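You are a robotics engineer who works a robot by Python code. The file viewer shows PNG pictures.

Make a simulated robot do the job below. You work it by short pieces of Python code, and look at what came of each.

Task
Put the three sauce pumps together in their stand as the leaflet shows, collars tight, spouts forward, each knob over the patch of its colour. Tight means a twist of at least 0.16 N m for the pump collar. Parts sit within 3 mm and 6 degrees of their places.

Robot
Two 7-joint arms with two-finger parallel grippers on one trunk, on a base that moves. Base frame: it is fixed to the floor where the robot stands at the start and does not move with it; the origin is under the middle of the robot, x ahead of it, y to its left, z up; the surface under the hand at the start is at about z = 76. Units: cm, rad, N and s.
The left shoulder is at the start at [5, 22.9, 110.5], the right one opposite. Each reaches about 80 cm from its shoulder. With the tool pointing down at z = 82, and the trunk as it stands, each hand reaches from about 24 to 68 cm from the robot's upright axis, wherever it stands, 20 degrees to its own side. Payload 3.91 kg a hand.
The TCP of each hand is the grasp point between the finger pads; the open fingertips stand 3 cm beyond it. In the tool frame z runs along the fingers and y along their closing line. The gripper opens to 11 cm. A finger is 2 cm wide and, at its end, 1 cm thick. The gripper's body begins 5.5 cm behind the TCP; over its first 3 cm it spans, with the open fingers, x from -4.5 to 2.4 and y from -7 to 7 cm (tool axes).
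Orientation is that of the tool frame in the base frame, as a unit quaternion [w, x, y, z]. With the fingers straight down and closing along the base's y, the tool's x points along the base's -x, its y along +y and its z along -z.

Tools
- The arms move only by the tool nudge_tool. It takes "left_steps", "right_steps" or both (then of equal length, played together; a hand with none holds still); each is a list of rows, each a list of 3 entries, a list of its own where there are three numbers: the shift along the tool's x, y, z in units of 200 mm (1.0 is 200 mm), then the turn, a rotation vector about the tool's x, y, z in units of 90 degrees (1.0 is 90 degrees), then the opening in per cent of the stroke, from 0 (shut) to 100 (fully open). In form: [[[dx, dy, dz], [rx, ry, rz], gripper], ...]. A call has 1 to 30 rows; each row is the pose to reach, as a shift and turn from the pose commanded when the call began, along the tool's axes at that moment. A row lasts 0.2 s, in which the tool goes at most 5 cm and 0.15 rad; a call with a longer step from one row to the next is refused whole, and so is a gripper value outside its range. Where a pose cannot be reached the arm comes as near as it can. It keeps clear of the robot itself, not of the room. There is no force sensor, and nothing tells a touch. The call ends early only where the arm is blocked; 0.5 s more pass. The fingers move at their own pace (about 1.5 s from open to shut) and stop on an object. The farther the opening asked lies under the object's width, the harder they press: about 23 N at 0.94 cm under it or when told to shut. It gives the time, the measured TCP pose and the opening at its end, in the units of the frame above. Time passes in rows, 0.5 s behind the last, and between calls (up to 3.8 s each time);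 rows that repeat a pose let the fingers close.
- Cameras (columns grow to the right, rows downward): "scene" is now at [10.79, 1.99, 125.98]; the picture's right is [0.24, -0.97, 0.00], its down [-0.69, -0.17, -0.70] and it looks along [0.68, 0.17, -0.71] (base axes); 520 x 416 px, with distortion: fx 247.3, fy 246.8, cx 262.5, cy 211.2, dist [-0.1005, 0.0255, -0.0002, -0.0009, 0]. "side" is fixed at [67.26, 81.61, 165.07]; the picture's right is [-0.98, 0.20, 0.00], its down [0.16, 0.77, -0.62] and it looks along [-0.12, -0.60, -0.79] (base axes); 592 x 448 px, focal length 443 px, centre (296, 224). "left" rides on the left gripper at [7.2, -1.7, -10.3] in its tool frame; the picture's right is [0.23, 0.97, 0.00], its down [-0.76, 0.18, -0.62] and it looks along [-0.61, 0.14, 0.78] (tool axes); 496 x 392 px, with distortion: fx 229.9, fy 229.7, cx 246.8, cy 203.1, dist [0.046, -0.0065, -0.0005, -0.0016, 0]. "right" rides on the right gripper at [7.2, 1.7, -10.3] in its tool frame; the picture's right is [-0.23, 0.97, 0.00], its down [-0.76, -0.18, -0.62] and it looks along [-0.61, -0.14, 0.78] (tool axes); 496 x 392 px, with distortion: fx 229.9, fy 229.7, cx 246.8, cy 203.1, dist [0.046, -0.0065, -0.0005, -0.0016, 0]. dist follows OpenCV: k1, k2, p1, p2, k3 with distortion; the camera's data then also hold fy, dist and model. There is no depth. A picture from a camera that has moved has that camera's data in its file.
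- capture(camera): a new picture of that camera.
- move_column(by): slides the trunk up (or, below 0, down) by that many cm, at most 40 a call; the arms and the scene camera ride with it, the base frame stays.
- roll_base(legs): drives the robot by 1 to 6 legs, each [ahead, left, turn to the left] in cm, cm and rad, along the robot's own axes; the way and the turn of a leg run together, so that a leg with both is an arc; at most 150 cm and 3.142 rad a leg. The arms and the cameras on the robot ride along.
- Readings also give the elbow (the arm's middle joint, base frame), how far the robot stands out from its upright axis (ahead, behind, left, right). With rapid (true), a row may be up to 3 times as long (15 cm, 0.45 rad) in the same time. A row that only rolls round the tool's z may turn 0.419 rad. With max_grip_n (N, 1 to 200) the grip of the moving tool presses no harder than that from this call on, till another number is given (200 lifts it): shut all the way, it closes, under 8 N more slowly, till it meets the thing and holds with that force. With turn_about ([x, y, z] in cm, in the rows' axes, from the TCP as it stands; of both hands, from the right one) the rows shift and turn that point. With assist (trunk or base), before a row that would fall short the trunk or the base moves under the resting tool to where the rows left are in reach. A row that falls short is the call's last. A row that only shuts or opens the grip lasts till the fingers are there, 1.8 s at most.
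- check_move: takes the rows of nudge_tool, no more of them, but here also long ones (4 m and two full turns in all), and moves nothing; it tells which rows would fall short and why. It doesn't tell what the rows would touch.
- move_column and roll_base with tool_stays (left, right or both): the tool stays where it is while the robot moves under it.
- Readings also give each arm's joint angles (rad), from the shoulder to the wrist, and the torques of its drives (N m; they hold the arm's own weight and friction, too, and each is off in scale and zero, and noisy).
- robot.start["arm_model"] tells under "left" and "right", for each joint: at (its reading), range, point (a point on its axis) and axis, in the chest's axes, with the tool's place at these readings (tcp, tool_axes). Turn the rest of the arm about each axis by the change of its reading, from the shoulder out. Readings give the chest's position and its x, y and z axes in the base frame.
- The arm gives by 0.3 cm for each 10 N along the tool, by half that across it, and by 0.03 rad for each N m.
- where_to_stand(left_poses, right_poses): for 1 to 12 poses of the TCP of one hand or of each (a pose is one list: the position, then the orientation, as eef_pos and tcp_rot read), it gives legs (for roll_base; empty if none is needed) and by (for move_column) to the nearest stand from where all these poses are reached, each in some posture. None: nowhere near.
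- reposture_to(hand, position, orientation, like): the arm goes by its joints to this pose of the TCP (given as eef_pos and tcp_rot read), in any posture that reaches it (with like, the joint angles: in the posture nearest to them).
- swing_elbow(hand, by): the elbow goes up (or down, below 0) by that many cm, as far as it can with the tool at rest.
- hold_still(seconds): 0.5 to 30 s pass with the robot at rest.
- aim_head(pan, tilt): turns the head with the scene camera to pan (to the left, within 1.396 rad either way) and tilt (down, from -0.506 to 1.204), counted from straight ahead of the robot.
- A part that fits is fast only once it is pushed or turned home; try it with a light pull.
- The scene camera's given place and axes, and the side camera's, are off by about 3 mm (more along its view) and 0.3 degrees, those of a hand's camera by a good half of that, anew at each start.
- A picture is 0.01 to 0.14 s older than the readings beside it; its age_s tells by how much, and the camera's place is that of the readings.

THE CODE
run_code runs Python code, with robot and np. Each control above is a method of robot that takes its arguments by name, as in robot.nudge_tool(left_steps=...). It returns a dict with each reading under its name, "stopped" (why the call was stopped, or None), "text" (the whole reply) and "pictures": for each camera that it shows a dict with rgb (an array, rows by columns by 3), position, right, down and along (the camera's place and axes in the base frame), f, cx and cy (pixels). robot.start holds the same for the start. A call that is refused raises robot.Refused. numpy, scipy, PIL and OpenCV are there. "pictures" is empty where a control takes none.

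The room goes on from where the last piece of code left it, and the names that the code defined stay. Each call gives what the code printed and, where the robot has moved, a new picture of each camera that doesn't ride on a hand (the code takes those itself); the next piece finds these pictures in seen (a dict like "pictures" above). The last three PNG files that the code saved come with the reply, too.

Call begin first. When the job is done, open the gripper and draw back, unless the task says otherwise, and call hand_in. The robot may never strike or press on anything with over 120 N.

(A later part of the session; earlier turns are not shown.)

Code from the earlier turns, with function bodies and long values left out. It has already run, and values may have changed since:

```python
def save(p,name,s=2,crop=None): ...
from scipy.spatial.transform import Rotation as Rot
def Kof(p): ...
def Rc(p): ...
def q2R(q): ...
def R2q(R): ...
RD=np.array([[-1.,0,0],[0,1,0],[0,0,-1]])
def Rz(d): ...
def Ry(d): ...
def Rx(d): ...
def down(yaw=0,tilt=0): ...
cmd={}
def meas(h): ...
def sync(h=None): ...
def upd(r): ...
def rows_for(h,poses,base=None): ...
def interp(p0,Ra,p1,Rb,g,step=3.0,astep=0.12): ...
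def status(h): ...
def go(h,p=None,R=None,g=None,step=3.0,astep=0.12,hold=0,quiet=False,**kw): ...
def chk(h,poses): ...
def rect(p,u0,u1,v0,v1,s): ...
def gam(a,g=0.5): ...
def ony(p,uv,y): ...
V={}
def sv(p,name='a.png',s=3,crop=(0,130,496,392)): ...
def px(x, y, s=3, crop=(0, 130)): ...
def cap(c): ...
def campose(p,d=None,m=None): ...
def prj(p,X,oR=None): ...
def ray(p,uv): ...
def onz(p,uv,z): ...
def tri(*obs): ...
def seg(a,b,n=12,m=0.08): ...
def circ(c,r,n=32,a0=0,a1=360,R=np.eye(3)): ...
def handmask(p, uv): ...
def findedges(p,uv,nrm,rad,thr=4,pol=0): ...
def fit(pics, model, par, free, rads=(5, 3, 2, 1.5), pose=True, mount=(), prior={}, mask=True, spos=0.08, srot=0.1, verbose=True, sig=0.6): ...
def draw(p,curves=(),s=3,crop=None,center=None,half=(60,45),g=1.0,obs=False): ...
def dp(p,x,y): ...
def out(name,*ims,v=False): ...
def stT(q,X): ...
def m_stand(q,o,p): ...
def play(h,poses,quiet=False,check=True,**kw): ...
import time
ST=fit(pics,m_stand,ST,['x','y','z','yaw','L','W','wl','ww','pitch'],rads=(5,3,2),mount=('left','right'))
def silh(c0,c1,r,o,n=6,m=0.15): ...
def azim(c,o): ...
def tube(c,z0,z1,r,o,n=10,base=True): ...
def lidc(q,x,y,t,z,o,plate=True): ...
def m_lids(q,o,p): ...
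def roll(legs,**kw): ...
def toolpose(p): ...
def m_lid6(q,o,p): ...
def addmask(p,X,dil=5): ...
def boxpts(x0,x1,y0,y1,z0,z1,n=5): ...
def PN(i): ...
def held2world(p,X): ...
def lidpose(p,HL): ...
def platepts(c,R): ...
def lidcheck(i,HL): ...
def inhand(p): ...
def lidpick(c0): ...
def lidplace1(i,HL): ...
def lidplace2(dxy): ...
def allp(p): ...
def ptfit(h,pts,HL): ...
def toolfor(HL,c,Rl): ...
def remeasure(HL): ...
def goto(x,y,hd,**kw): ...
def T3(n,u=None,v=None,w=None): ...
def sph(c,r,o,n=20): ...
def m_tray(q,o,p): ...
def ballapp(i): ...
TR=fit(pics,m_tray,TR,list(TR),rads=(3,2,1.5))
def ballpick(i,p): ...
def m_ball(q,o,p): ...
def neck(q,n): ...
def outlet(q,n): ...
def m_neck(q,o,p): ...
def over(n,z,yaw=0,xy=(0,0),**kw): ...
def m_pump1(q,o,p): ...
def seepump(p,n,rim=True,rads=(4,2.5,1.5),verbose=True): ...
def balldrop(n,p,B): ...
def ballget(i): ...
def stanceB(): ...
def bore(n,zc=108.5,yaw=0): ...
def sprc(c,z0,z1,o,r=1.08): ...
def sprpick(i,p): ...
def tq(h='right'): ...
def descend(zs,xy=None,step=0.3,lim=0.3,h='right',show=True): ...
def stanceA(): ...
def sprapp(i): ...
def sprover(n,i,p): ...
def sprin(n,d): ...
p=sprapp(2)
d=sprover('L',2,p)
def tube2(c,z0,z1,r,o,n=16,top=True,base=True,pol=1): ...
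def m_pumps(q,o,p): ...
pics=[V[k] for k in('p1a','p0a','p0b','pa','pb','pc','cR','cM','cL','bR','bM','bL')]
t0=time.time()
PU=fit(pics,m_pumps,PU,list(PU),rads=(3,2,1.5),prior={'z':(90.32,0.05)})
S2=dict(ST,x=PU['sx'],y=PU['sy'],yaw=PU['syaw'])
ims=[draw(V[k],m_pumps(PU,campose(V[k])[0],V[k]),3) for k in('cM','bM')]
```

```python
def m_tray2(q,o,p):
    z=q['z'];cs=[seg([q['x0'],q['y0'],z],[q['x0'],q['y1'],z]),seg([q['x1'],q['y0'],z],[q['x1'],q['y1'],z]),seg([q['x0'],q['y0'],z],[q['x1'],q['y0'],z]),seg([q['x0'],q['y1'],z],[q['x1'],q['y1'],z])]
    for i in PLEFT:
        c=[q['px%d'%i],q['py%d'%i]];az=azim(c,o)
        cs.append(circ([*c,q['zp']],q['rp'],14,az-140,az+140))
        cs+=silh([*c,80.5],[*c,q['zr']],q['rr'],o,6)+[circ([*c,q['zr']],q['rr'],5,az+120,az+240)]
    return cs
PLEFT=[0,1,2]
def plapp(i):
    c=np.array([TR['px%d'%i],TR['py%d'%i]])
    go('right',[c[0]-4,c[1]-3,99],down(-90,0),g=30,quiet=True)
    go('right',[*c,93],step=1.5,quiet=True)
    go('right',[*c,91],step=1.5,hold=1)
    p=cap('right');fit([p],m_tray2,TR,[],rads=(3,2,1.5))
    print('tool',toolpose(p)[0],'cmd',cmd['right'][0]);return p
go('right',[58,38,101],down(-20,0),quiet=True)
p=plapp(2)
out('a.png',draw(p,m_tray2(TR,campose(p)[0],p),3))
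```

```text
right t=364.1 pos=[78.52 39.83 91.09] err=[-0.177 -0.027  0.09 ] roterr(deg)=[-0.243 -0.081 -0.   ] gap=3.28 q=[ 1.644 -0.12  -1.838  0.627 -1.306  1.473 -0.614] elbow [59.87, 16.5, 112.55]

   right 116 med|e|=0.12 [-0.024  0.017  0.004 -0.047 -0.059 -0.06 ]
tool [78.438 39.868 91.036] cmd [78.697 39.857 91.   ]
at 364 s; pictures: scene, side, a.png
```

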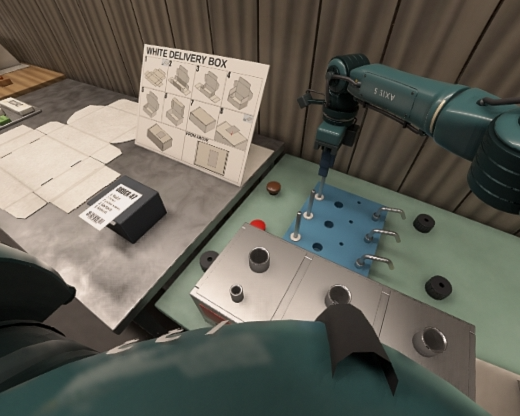

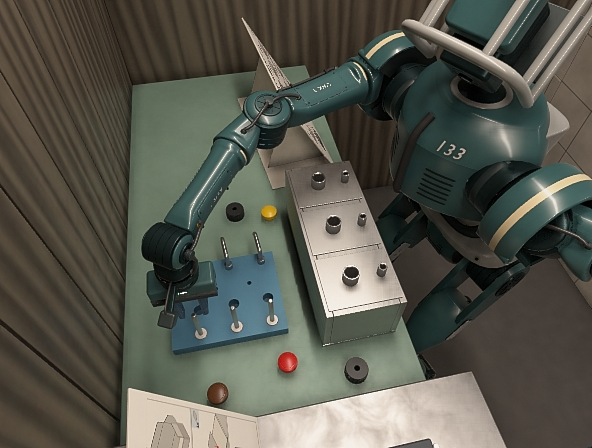

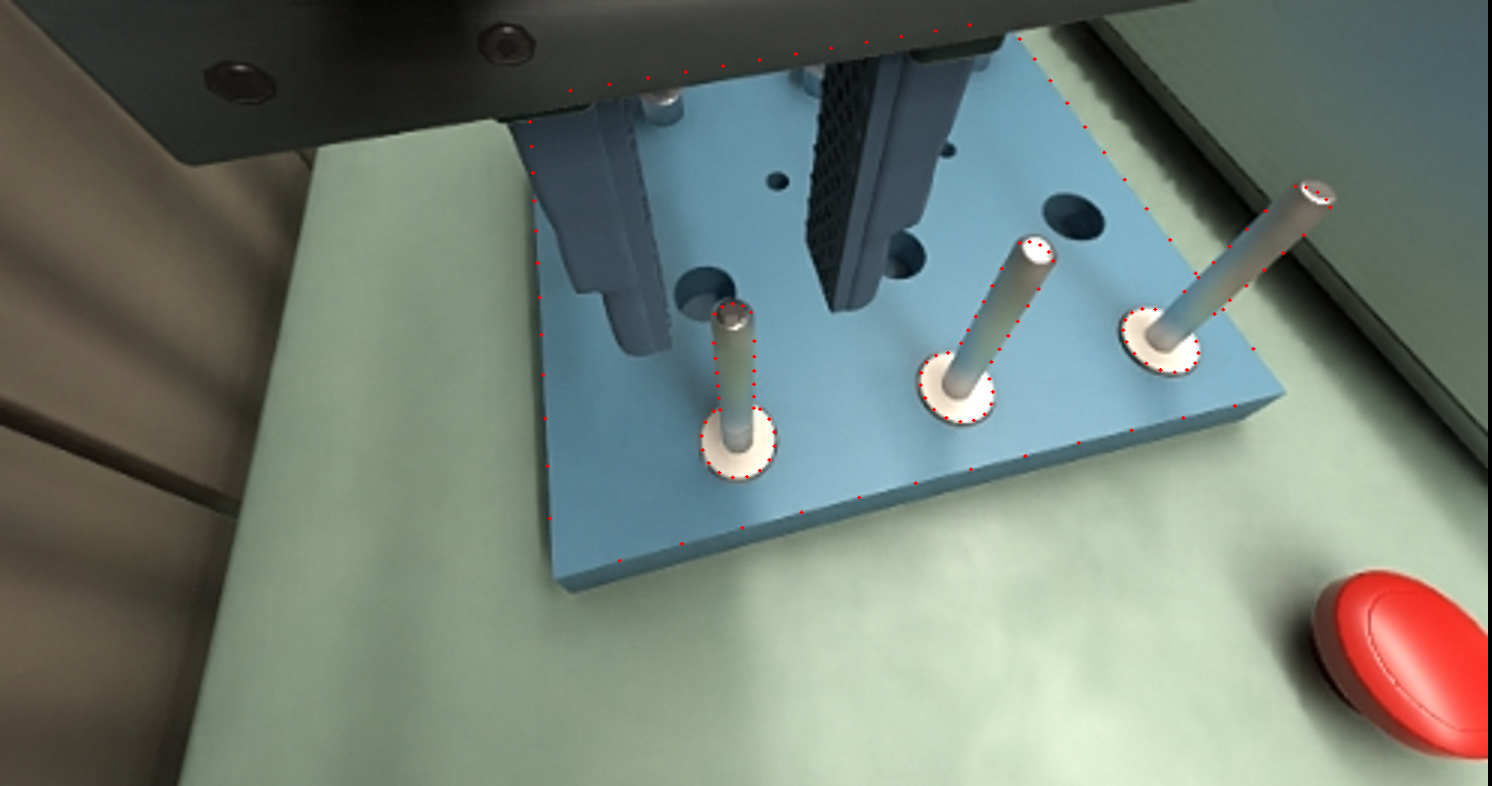

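```python
TR['zr']=87.05
def plpick(i,p):
    off=toolpose(p)[0]-cmd['right'][0]
    t=np.array([TR['px%d'%i],TR['py%d'%i],87.5])-off
    go('right',t,step=0.8,hold=1,quiet=True)
    p0=cap('right');fit([p0],m_tray2,TR,[],rads=(2,1.5))
    tp,Rt=toolpose(p0);c=np.array([TR['px%d'%i],TR['py%d'%i],TR['zp']])
    print('piston top in hand',RD@Rt.T@(c-tp),'tilt',np.degrees(Rot.from_matrix(Rt@down(-90).T).as_rotvec()))
    go('right',g=0,max_grip_n=25,quiet=True);go('right',hold=2)
    p1=cap('right');fit([p1],m_tray2,TR,[],rads=(2,1.5))
    tp,Rt=toolpose(p1);PH=RD@Rt.T@(c-tp);print('piston top in hand',PH)
    go('right',t+[0,0,2.6],step=0.4,quiet=True)
    go('right',t+[0,0,5],step=1,quiet=True)
    p2=cap('right')
    out('a.png',*[draw(pp,[],5,crop=(200,190,300,320)) for pp in(p0,p1,p2)])
    PLEFT.remove(i)
    return p2,PH
p2,PH=plpick(2,p)
```

```text
right 110 med|e|=0.14 [-0.052 -0.05  -0.064 -0.059 -0.104 -0.038]
piston top in hand [ 0.08   0.013 -8.663] tilt [-0.225  0.096 -0.068]
right t=367.0 pos=[78.73 39.98 87.46] err=[-0.225  0.134 -0.004] roterr(deg)=[-0.243 -0.081 -0.   ] gap=0.93 q=[ 1.576 -0.148 -1.855  0.567 -1.328  1.426 -0.641] elbow [59.1, 17.36, 110.22]

   right 99 med|e|=0.12 [-0.043 -0.051 -0.074 -0.068 -0.103 -0.042]
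piston top in hand [ 0.062  0.001 -8.654]
at 370 s; pictures: scene, side, a.png
```

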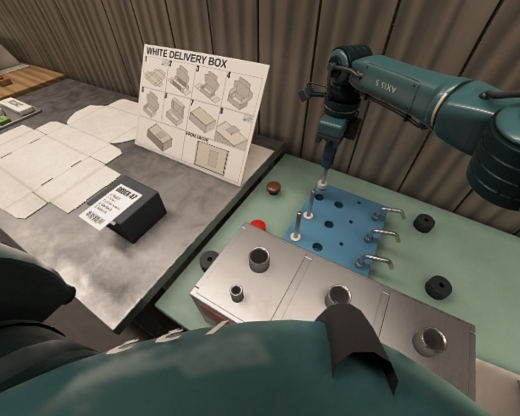

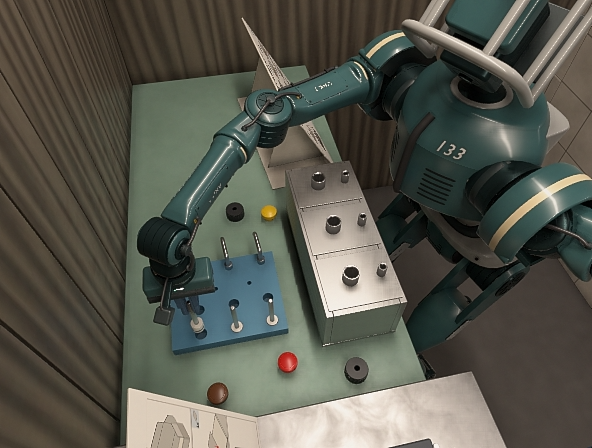

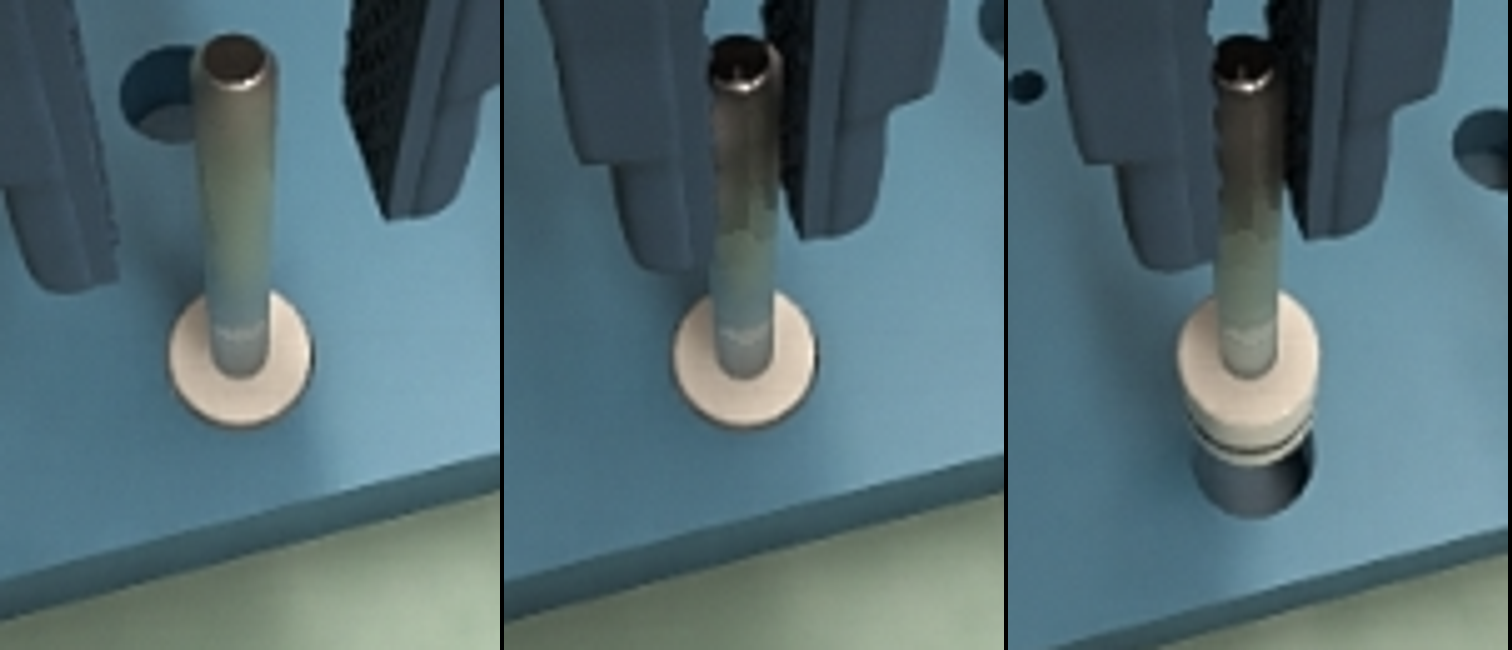

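```python
def locate(p,n,held=None,**flags):
    p.update(flags)
    if held is not None: addmask(p,held2world(p,held),5)
    fit([p],m_pumps,PU,[],rads=(3,2,1.5),verbose=False)
    e=np.abs(((prj(p,np.vstack([c[0] if isinstance(c,tuple) else c for c in m_pumps(PU,campose(p)[0],p)]))-p['_obs'][0])*p['_obs'][1]).sum(1))[p['_obs'][2]]
    print('  located: n=%d med=%.2f d='%(len(e),np.median(e)),p['d'],'true-cmd',toolpose(p)[0]-p['cmd'][0],'rot',np.degrees(Rot.from_matrix(toolpose(p)[1]@p['cmd'][1].T).as_rotvec()))
def m_pist(q,o,p):
    c=[q['x'],q['y']];az=azim(c,o)
    s=silh([*c,q['z']-2.0],[*c,q['z']],1.2,o,4,0.1)
    return [circ([*c,q['z']],1.19,16,az+75,az+145),circ([*c,q['z']],1.19,16,az-145,az-75),circ([*c,q['z']-q['h']],1.17,12,az-60,az+60)]+s
def plheld(PH): return np.vstack([circ(PH,1.25,12),circ(PH-[0,0,2.1],1.25,12),circ([0,0,-0.4],0.55,8)])
def plmeasure(n,PH):
    p=cap('right');locate(p,n,plheld(PH))
    b=held2world(p,PH-[0,0,2.05]);d=neck(PU,n)[:2]-b[:2];print('bottom',b,'d',d)
    im=draw(p,m_pumps(PU,campose(p)[0],p)+[held2world(p,circ(PH,1.19,20)),held2world(p,circ(PH-[0,0,2.05],1.19,10,120,240))],5,crop=(190,190,320,392),g=0.7)
    return d,im
def plover(n,PH):
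    over(n,107,yaw=0,step=2.5,quiet=True)
    over(n,104.3,step=1,hold=1,xy=(0.1,0))
    d,im1=plmeasure(n,PH)
    assert np.abs(d).max()<0.6
    go('right',cmd['right'][0]+[*d,-0.4],step=0.3,hold=1)
    d,im2=plmeasure(n,PH)
    out('a.png',im1,im2);return d
go('right',[78,36,100],step=1.5,quiet=True)
go('right',[66,36,107],down(-50,0),step=2,quiet=True)
d=plover('L',PH)
```

```text
right t=376.3 pos=[ 47.86  40.08 104.36] err=[-0.126 -0.065  0.06 ] roterr(deg)=[ 0.115 -0.115 -0.115] gap=0.93 q=[ 1.96   0.016 -1.496  1.777 -1.176  1.567 -1.133] elbow [58.91, 12.31, 122.55]
  located: n=149 med=0.20 d= [-0.061  0.111  0.015 -0.023 -0.002  0.062] true-cmd [-0.253  0.024  0.021] rot [ 0.002 -0.053 -0.153]
bottom [47.804 40.17  93.617] d [ 0.082 -0.025]
right t=377.0 pos=[ 48.1   40.24 103.94] err=[0.033 0.121 0.04 ] roterr(deg)=[ 0.115 -0.115 -0.115] gap=0.93 q=[ 1.953  0.016 -1.503  1.778 -1.183  1.562 -1.133] elbow [58.99, 12.51, 122.39]
  located: n=150 med=0.21 d= [ 0.13   0.133 -0.029 -0.008 -0.052  0.009] true-cmd [-0.255  0.092  0.038] rot [ 0.018 -0.197 -0.122]
bottom [47.911 40.215 93.235] d [-0.026 -0.071]
at 377 s; pictures: scene, side, a.png
```

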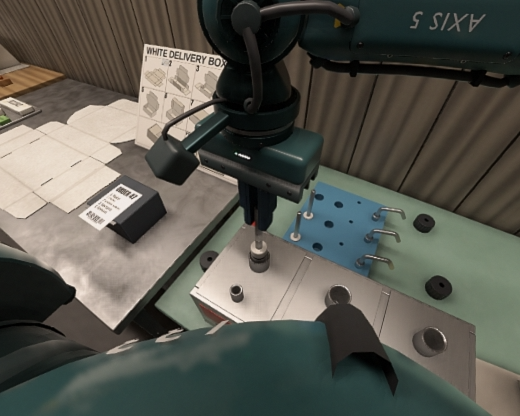

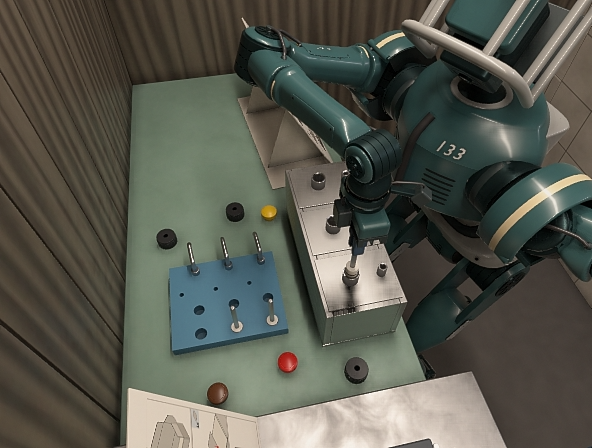

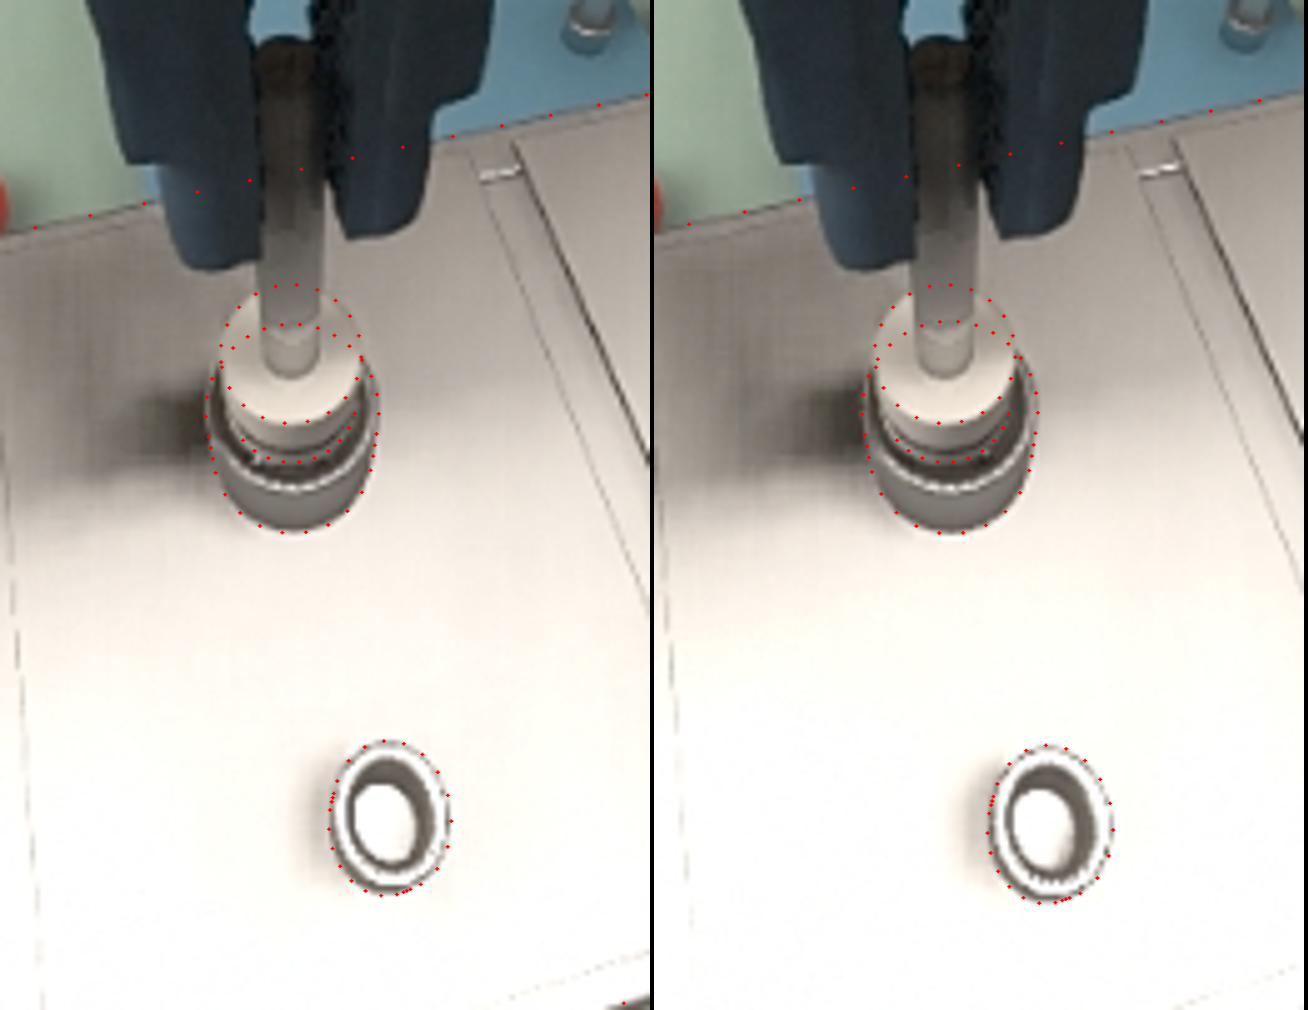

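```python
ok=descend([103.5,103.2,102.9,102.5,102,101,100,99.5],xy=d,lim=0.28)
d,im=plmeasure('L',PH)
out('a.png',im)
```

```text
z 103.50 dev [-0.15 -0.05  0.07] dtq [-0.1  -0.54 -0.35 -0.02  0.04  0.04 -0.04] gap 0.93
  z 103.20 dev [-0.13 -0.08  0.15] dtq [-0.06 -0.52 -0.16  0.37 -0.03 -0.06  0.03] gap 0.93
  z 102.90 dev [-0.03  0.05  0.09] dtq [ 0.16 -0.48 -0.11  0.4  -0.06 -0.07  0.06] gap 0.93
  z 102.50 dev [-0.11  0.06 -0.03] dtq [ 0.1  -0.79 -0.16  0.37 -0.03 -0.03  0.03] gap 0.93
  z 102.00 dev [-0.13  0.17  0.13] dtq [-0.13 -0.45 -0.26  0.67 -0.07 -0.11  0.05] gap 0.93
  z 101.00 dev [-0.24  0.07  0.06] dtq [ 0.23 -0.76 -0.11  0.65 -0.06 -0.08  0.06] gap 0.93
  z 100.00 dev [-0.11  0.02  0.12] dtq [-0.03 -0.93 -0.13  0.25  0.06  0.05 -0.01] gap 0.93
  z 99.50 dev [-0.2   0.06  0.31] dtq [ 0.22 -1.16 -0.76  0.87 -0.04 -0.06  0.08] gap 0.93
  contact
  located: n=123 med=0.22 d= [-0.031  0.101 -0.013  0.036 -0.004 -0.017] true-cmd [-0.277  0.022  0.141] rot [ 0.022 -0.112 -0.157]
bottom [47.847 40.076 88.938] d [0.039 0.069]
at 384 s; pictures: scene, side, a.png
```

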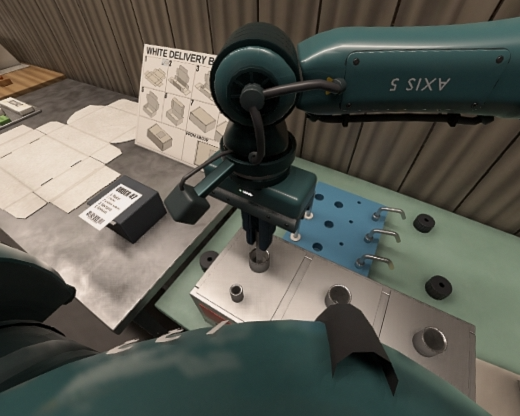

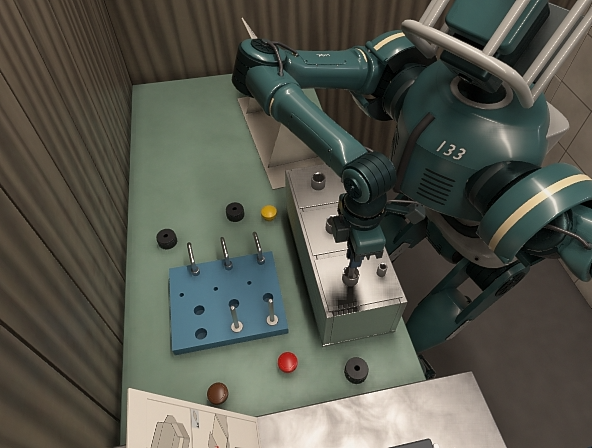

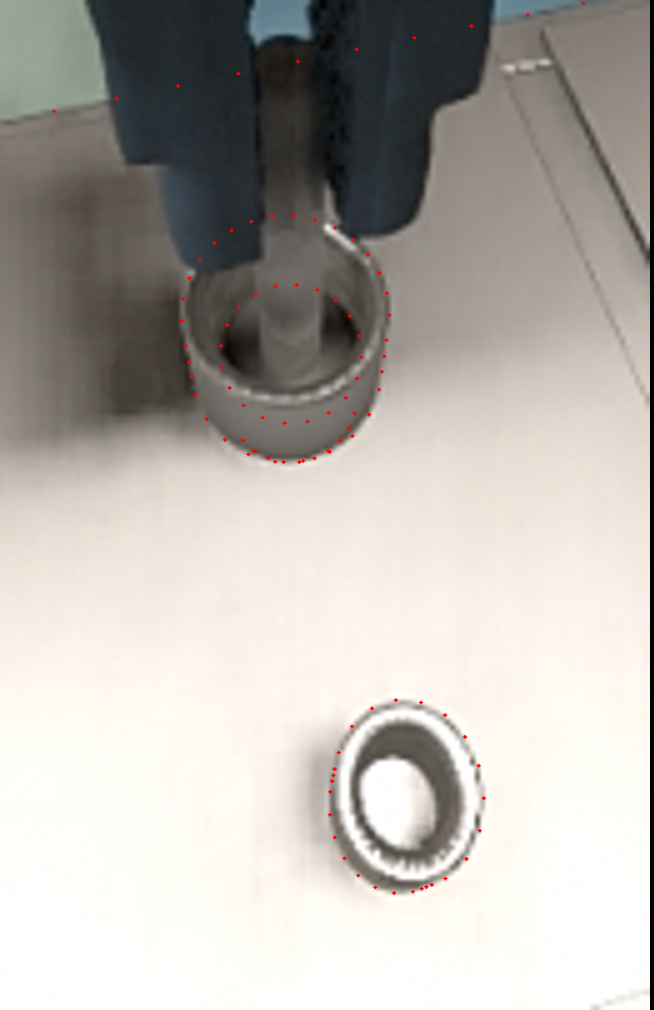

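```python
for z in(99.2,98.9):
    go('right',cmd['right'][0]*[1,1,0]+[0,0,z],step=0.3,hold=1,quiet=True)
    d,im=plmeasure('L',PH);print(z,tq())
go('right',cmd['right'][0]*[1,1,0]+[0,0,99.6],step=0.3,hold=1,quiet=True)
pa=cap('right')
go('right',g=30,hold=4,quiet=True)
pb=cap('right')
out('a.png',im,*[draw(pp,[],5,crop=(190,170,320,372),g=0.7) for pp in(pa,pb)])
```

```text
located: n=125 med=0.22 d= [-0.026  0.093 -0.022  0.033  0.    -0.017] true-cmd [-0.303  0.018  0.425] rot [ 0.046 -0.218 -0.164]
bottom [47.841 40.076 88.922] d [0.045 0.068]
99.2 [ 8.53 -0.1   3.22 -0.96  0.02 -0.2  -0.06]
  located: n=119 med=0.19 d= [-0.044  0.008 -0.151  0.044  0.014 -0.115] true-cmd [-0.328  0.024  0.724] rot [ 0.151 -0.204 -0.153]
bottom [47.814 40.101 88.92 ] d [0.072 0.043]
98.9 [ 7.04 -0.6   1.43 -0.23 -0.12 -0.32 -0.02]
at 387 s; pictures: scene, side, a.png
```

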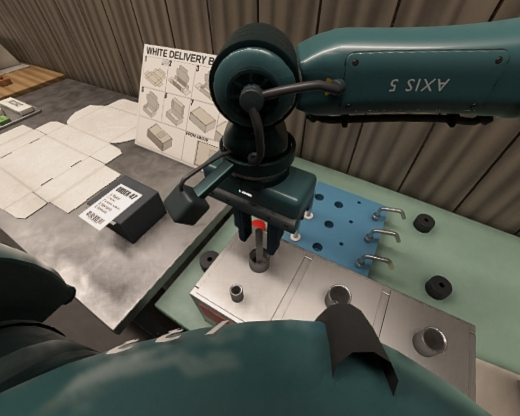

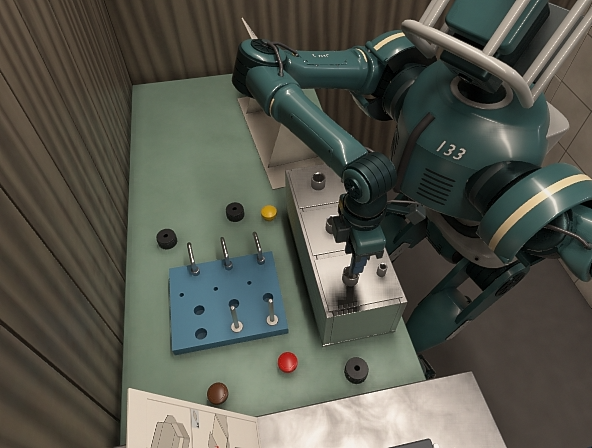

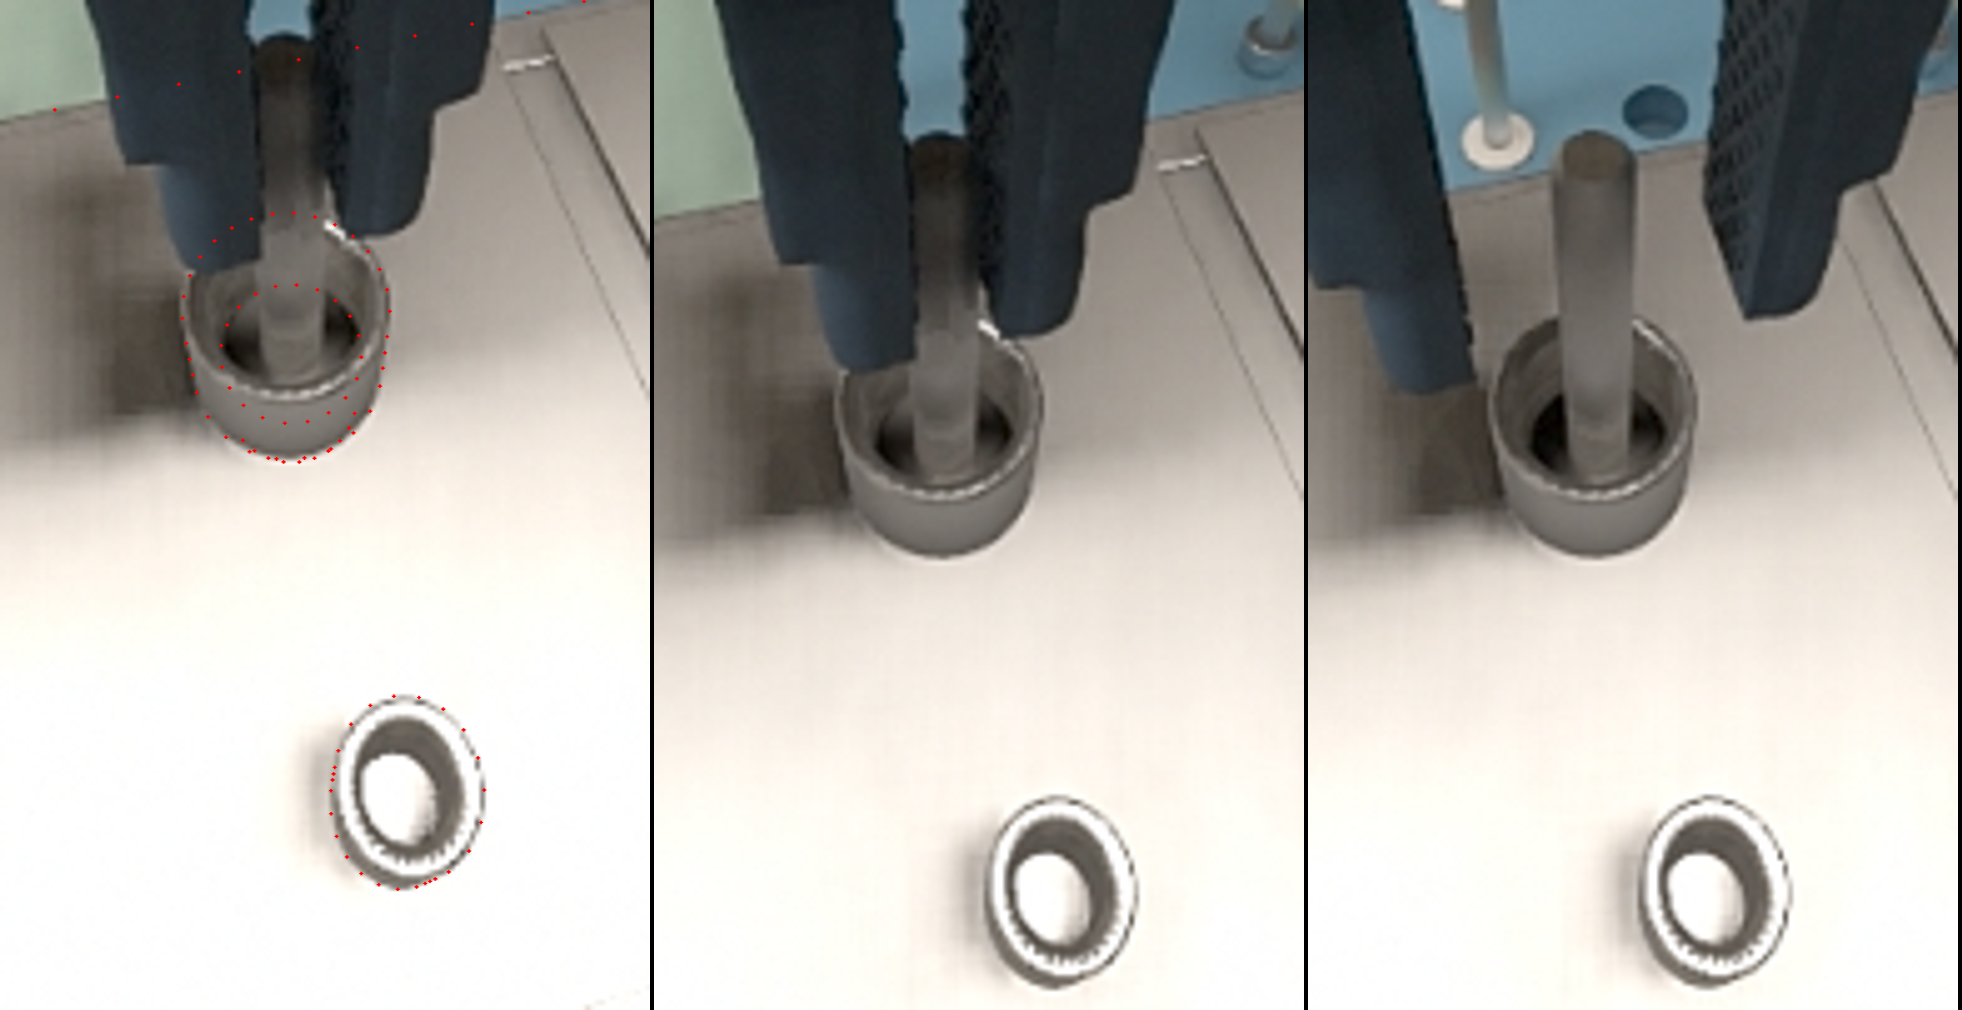

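```python
go('right',cmd['right'][0]*[1,1,0]+[0,0,105],step=1.5,quiet=True)
go('right',[60,37,104],down(-30,0),quiet=True)
p=plapp(1)
p2,PH=plpick(1,p)
import shutil;shutil.copy('a.png','b.png')
go('right',[70,36,102],step=1.5,quiet=True)
go('right',[60,30,107],down(-40,0),step=2,quiet=True)
d=plover('M',PH)
```

```text
right t=394.2 pos=[71.12 39.74 90.92] err=[-0.074 -0.096 -0.08 ] roterr(deg)=[ 0.162  0.486 -0.162] gap=3.31 q=[ 1.723  0.04  -1.848  1.143 -1.309  1.389 -0.279] elbow [61.1, 11.58, 114.89]

   right 87 med|e|=0.12 [-0.015  0.01  -0.058 -0.008 -0.044 -0.032]
tool [70.977 39.793 91.046] cmd [71.194 39.836 91.   ]

   right 85 med|e|=0.16 [-0.049  0.019 -0.037 -0.067 -0.104 -0.048]
piston top in hand [ 0.064  0.132 -8.628] tilt [ 0.077  0.38  -0.159]
right t=396.9 pos=[71.17 39.9  87.4 ] err=[-0.242  0.021 -0.054] roterr(deg)=[ 0.405 -0.081 -0.162] gap=0.9 q=[ 1.663  0.031 -1.88   1.131 -1.353  1.328 -0.276] elbow [61.0, 12.01, 112.9]

   right 73 med|e|=0.19 [ 0.014 -0.01  -0.039 -0.062 -0.028 -0.067]
piston top in hand [ 0.092  0.048 -8.65 ]
right t=406.2 pos=[ 48.03  27.26 104.19] err=[-0.1  -0.05 -0.11] roterr(deg)=[ 0.115  0.    -0.229] gap=0.9 q=[ 1.963  0.422 -1.45   2.206 -1.119  1.576 -1.101] elbow [60.09, -0.25, 122.12]
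  located: n=174 med=0.19 d= [-0.076  0.001 -0.028  0.093  0.027 -0.071] true-cmd [-0.25  -0.076 -0.012] rot [ 0.293 -0.068 -0.099]
bottom [47.985 27.337 93.589] d [ 0.044 -0.027]
right t=406.9 pos=[ 48.03  27.22 103.89] err=[-0.144 -0.064 -0.01 ] roterr(deg)=[ 0.115  0.    -0.229] gap=0.9 q=[ 1.957  0.422 -1.457  2.213 -1.131  1.571 -1.098] elbow [60.01, -0.1, 121.82]
  located: n=169 med=0.19 d= [-0.09   0.058 -0.085  0.108  0.052  0.067] true-cmd [-0.287 -0.018 -0.032] rot [ 0.208 -0.073 -0.1  ]
bottom [47.994 27.353 93.168] d [ 0.036 -0.043]
at 407 s; pictures: scene, side, b.png, a.png
```

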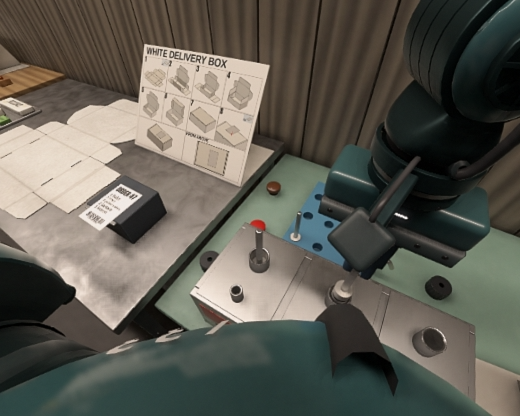

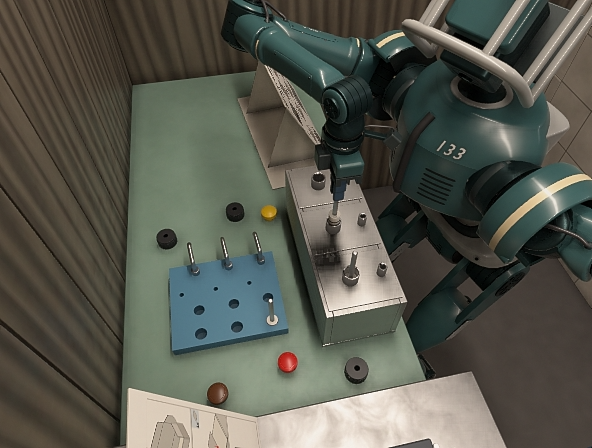

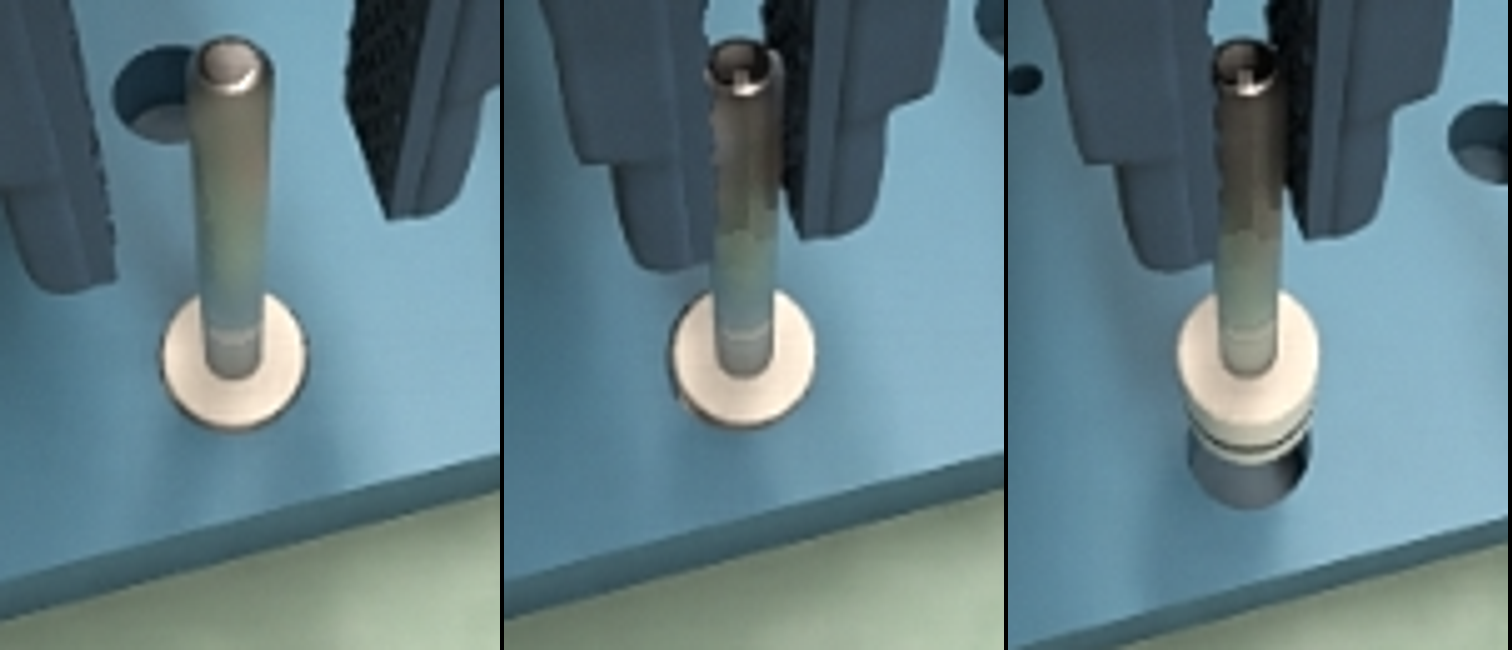

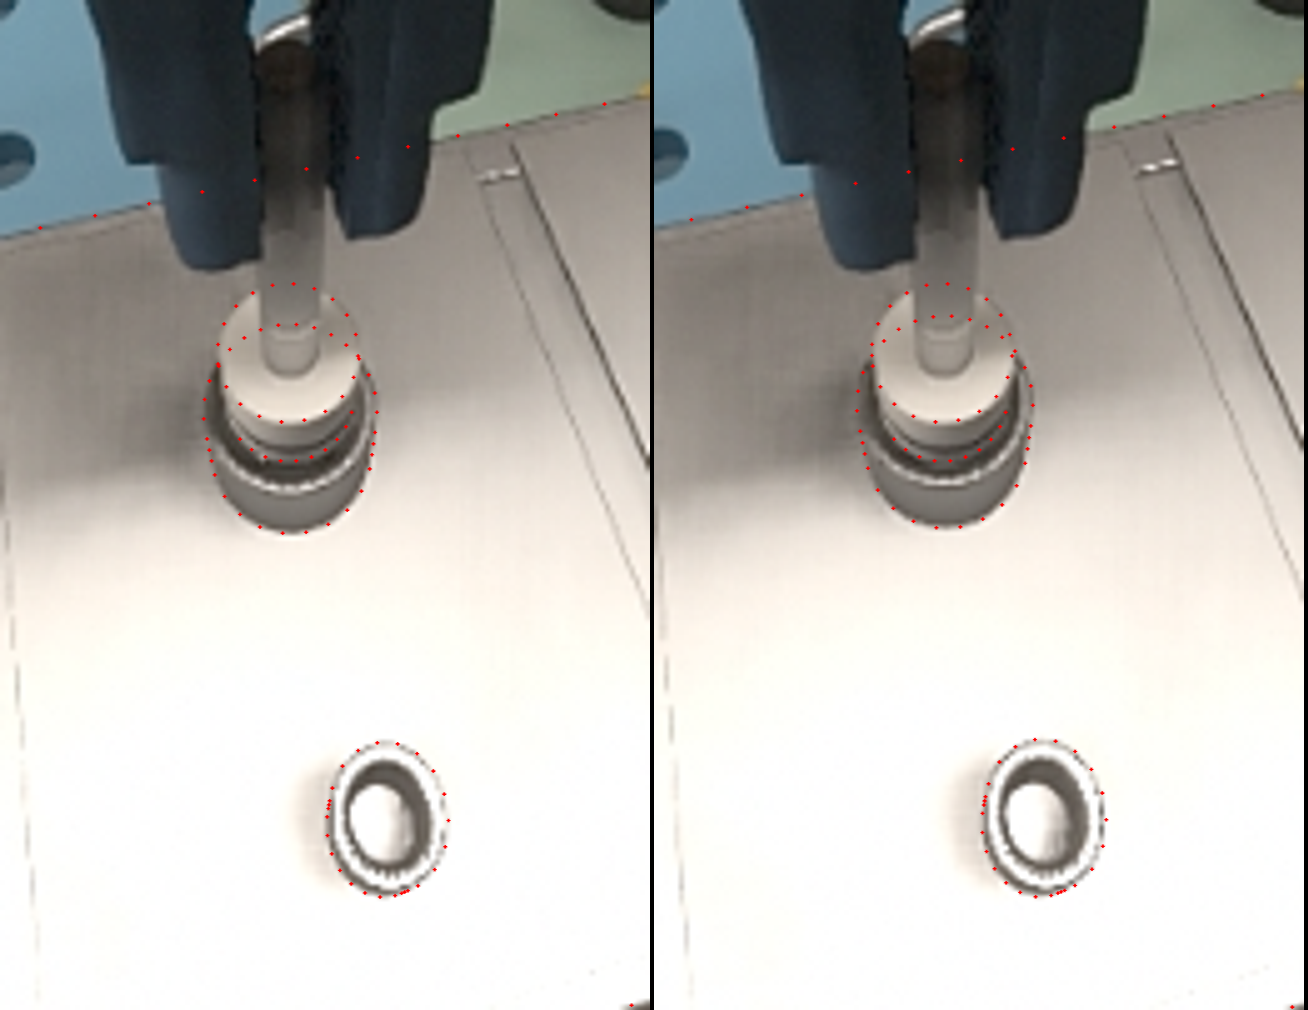

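```python
def plin(n,d,PH):
    ok=descend([103.5,103.2,102.9,102.5,101.5,100.2],xy=d,lim=0.3)
    assert ok
    go('right',cmd['right'][0]*[1,1,0]+[0,0,99.35],step=0.25,hold=1,quiet=True)
    d,im=plmeasure(n,PH)
    go('right',cmd['right'][0]*[1,1,0]+[0,0,99.6],step=0.3,quiet=True)
    go('right',g=30,hold=4,quiet=True)
    pb=cap('right')
    out('c.png',im,draw(pb,[],5,crop=(190,170,320,372),g=0.7))
    go('right',cmd['right'][0]*[1,1,0]+[0,0,105],step=1.5,quiet=True)
PH[1]=0
plin('M',[0.03,0],PH)
go('right',[60,33,104],down(-40,0),quiet=True)
p=plapp(0)
p2,PH=plpick(0,p);PH[1]=0
shutil.copy('a.png','b.png')
go('right',[64,34,107],step=1.5,quiet=True)
go('right',[64,32,108],down(-10,0),step=2,quiet=True)
stanceB()
d=plover('R',PH)
```

```text
z 103.50 dev [-0.02  0.14  0.03] dtq [-0.35 -0.49 -0.16  0.   -0.03  0.01 -0.01] gap 0.9
  z 103.20 dev [0.14 0.05 0.05] dtq [-0.31 -0.52 -0.21  0.32 -0.07 -0.07  0.02] gap 0.9
  z 102.90 dev [0.01 0.15 0.1 ] dtq [-0.31  0.12 -0.1   0.36 -0.07 -0.09  0.06] gap 0.9
  z 102.50 dev [ 0.02  0.18 -0.14] dtq [-0.26 -0.46 -0.05  0.42 -0.03 -0.07  0.04] gap 0.9
  z 101.50 dev [0.01 0.12 0.04] dtq [-0.29 -0.3  -0.21  0.7  -0.06 -0.07  0.05] gap 0.9
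  z 100.20 dev [0.14 0.11 0.01] dtq [ 0.14  0.39  0.09  0.97  0.01 -0.06  0.07] gap 0.9
  located: n=145 med=0.21 d= [-0.095  0.016  0.013  0.026  0.042  0.002] true-cmd [-0.348 -0.017  0.276] rot [ 0.281 -0.038 -0.116]
bottom [47.956 27.319 88.926] d [ 0.074 -0.009]
right t=423.3 pos=[63.56 39.85 90.99] err=[-0.118  0.028 -0.01 ] roterr(deg)=[-0.081  0.243 -0.   ] gap=3.34 q=[ 1.785  0.073 -1.869  1.457 -1.314  1.325 -0.021] elbow [60.93, 11.06, 116.8]

   right 57 med|e|=0.11 [-0.016  0.049  0.022  0.023 -0.054 -0.02 ]
tool [63.41  39.807 91.007] cmd [63.678 39.822 91.   ]

   right 47 med|e|=0.17 [-0.078 -0.102 -0.004 -0.054 -0.026 -0.037]
piston top in hand [-0.003  0.042 -8.662] tilt [-0.212  0.203 -0.072]
right t=426.2 pos=[63.81 39.78 87.47] err=[-0.135 -0.056 -0.023] roterr(deg)=[ 0.  0. -0.] gap=0.91 q=[ 1.726  0.063 -1.909  1.442 -1.367  1.269 -0.017] elbow [61.54, 10.7, 115.14]

   right 29 med|e|=0.14 [ 0.084  0.012 -0.033  0.007 -0.018 -0.03 ]
piston top in hand [ 0.022 -0.008 -8.737]
base [21.43, 25.03, -0.0] stopped None stands out [47.8, 29.5, 62.1, 36.8]
base [20.73, 18.95, 0.001] stopped None stands out [47.8, 29.5, 62.1, 36.9]
right t=440.1 pos=[ 48.22  14.46 104.19] err=[-0.113 -0.039 -0.11 ] roterr(deg)=[ 0.115  0.344 -0.344] gap=0.91 q=[ 1.918  0.443 -1.426  2.189 -1.141  1.62  -1.356] elbow [52.99, -15.07, 120.88]
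  located: n=98 med=0.27 d= [-0.065 -0.028 -0.002  0.036 -0.02  -0.073] true-cmd [-0.128 -0.13  -0.028] rot [-0.045  0.373 -0.38 ]
bottom [48.157 14.36  93.484] d [0.077 0.139]
right t=440.8 pos=[ 48.31  14.62 103.9 ] err=[-0.1   -0.018  0.   ] roterr(deg)=[ 0.115  0.344 -0.458] gap=0.91 q=[ 1.909  0.438 -1.435  2.189 -1.154  1.614 -1.353] elbow [53.06, -14.9, 120.6]
  located: n=99 med=0.25 d= [-0.084  0.037  0.019  0.033  0.005 -0.084] true-cmd [-0.169 -0.132 -0.046] rot [ 0.033  0.2   -0.414]
bottom [48.225 14.512 93.067] d [ 0.008 -0.013]
at 441 s; pictures: scene, side, c.png, b.png, a.png
```

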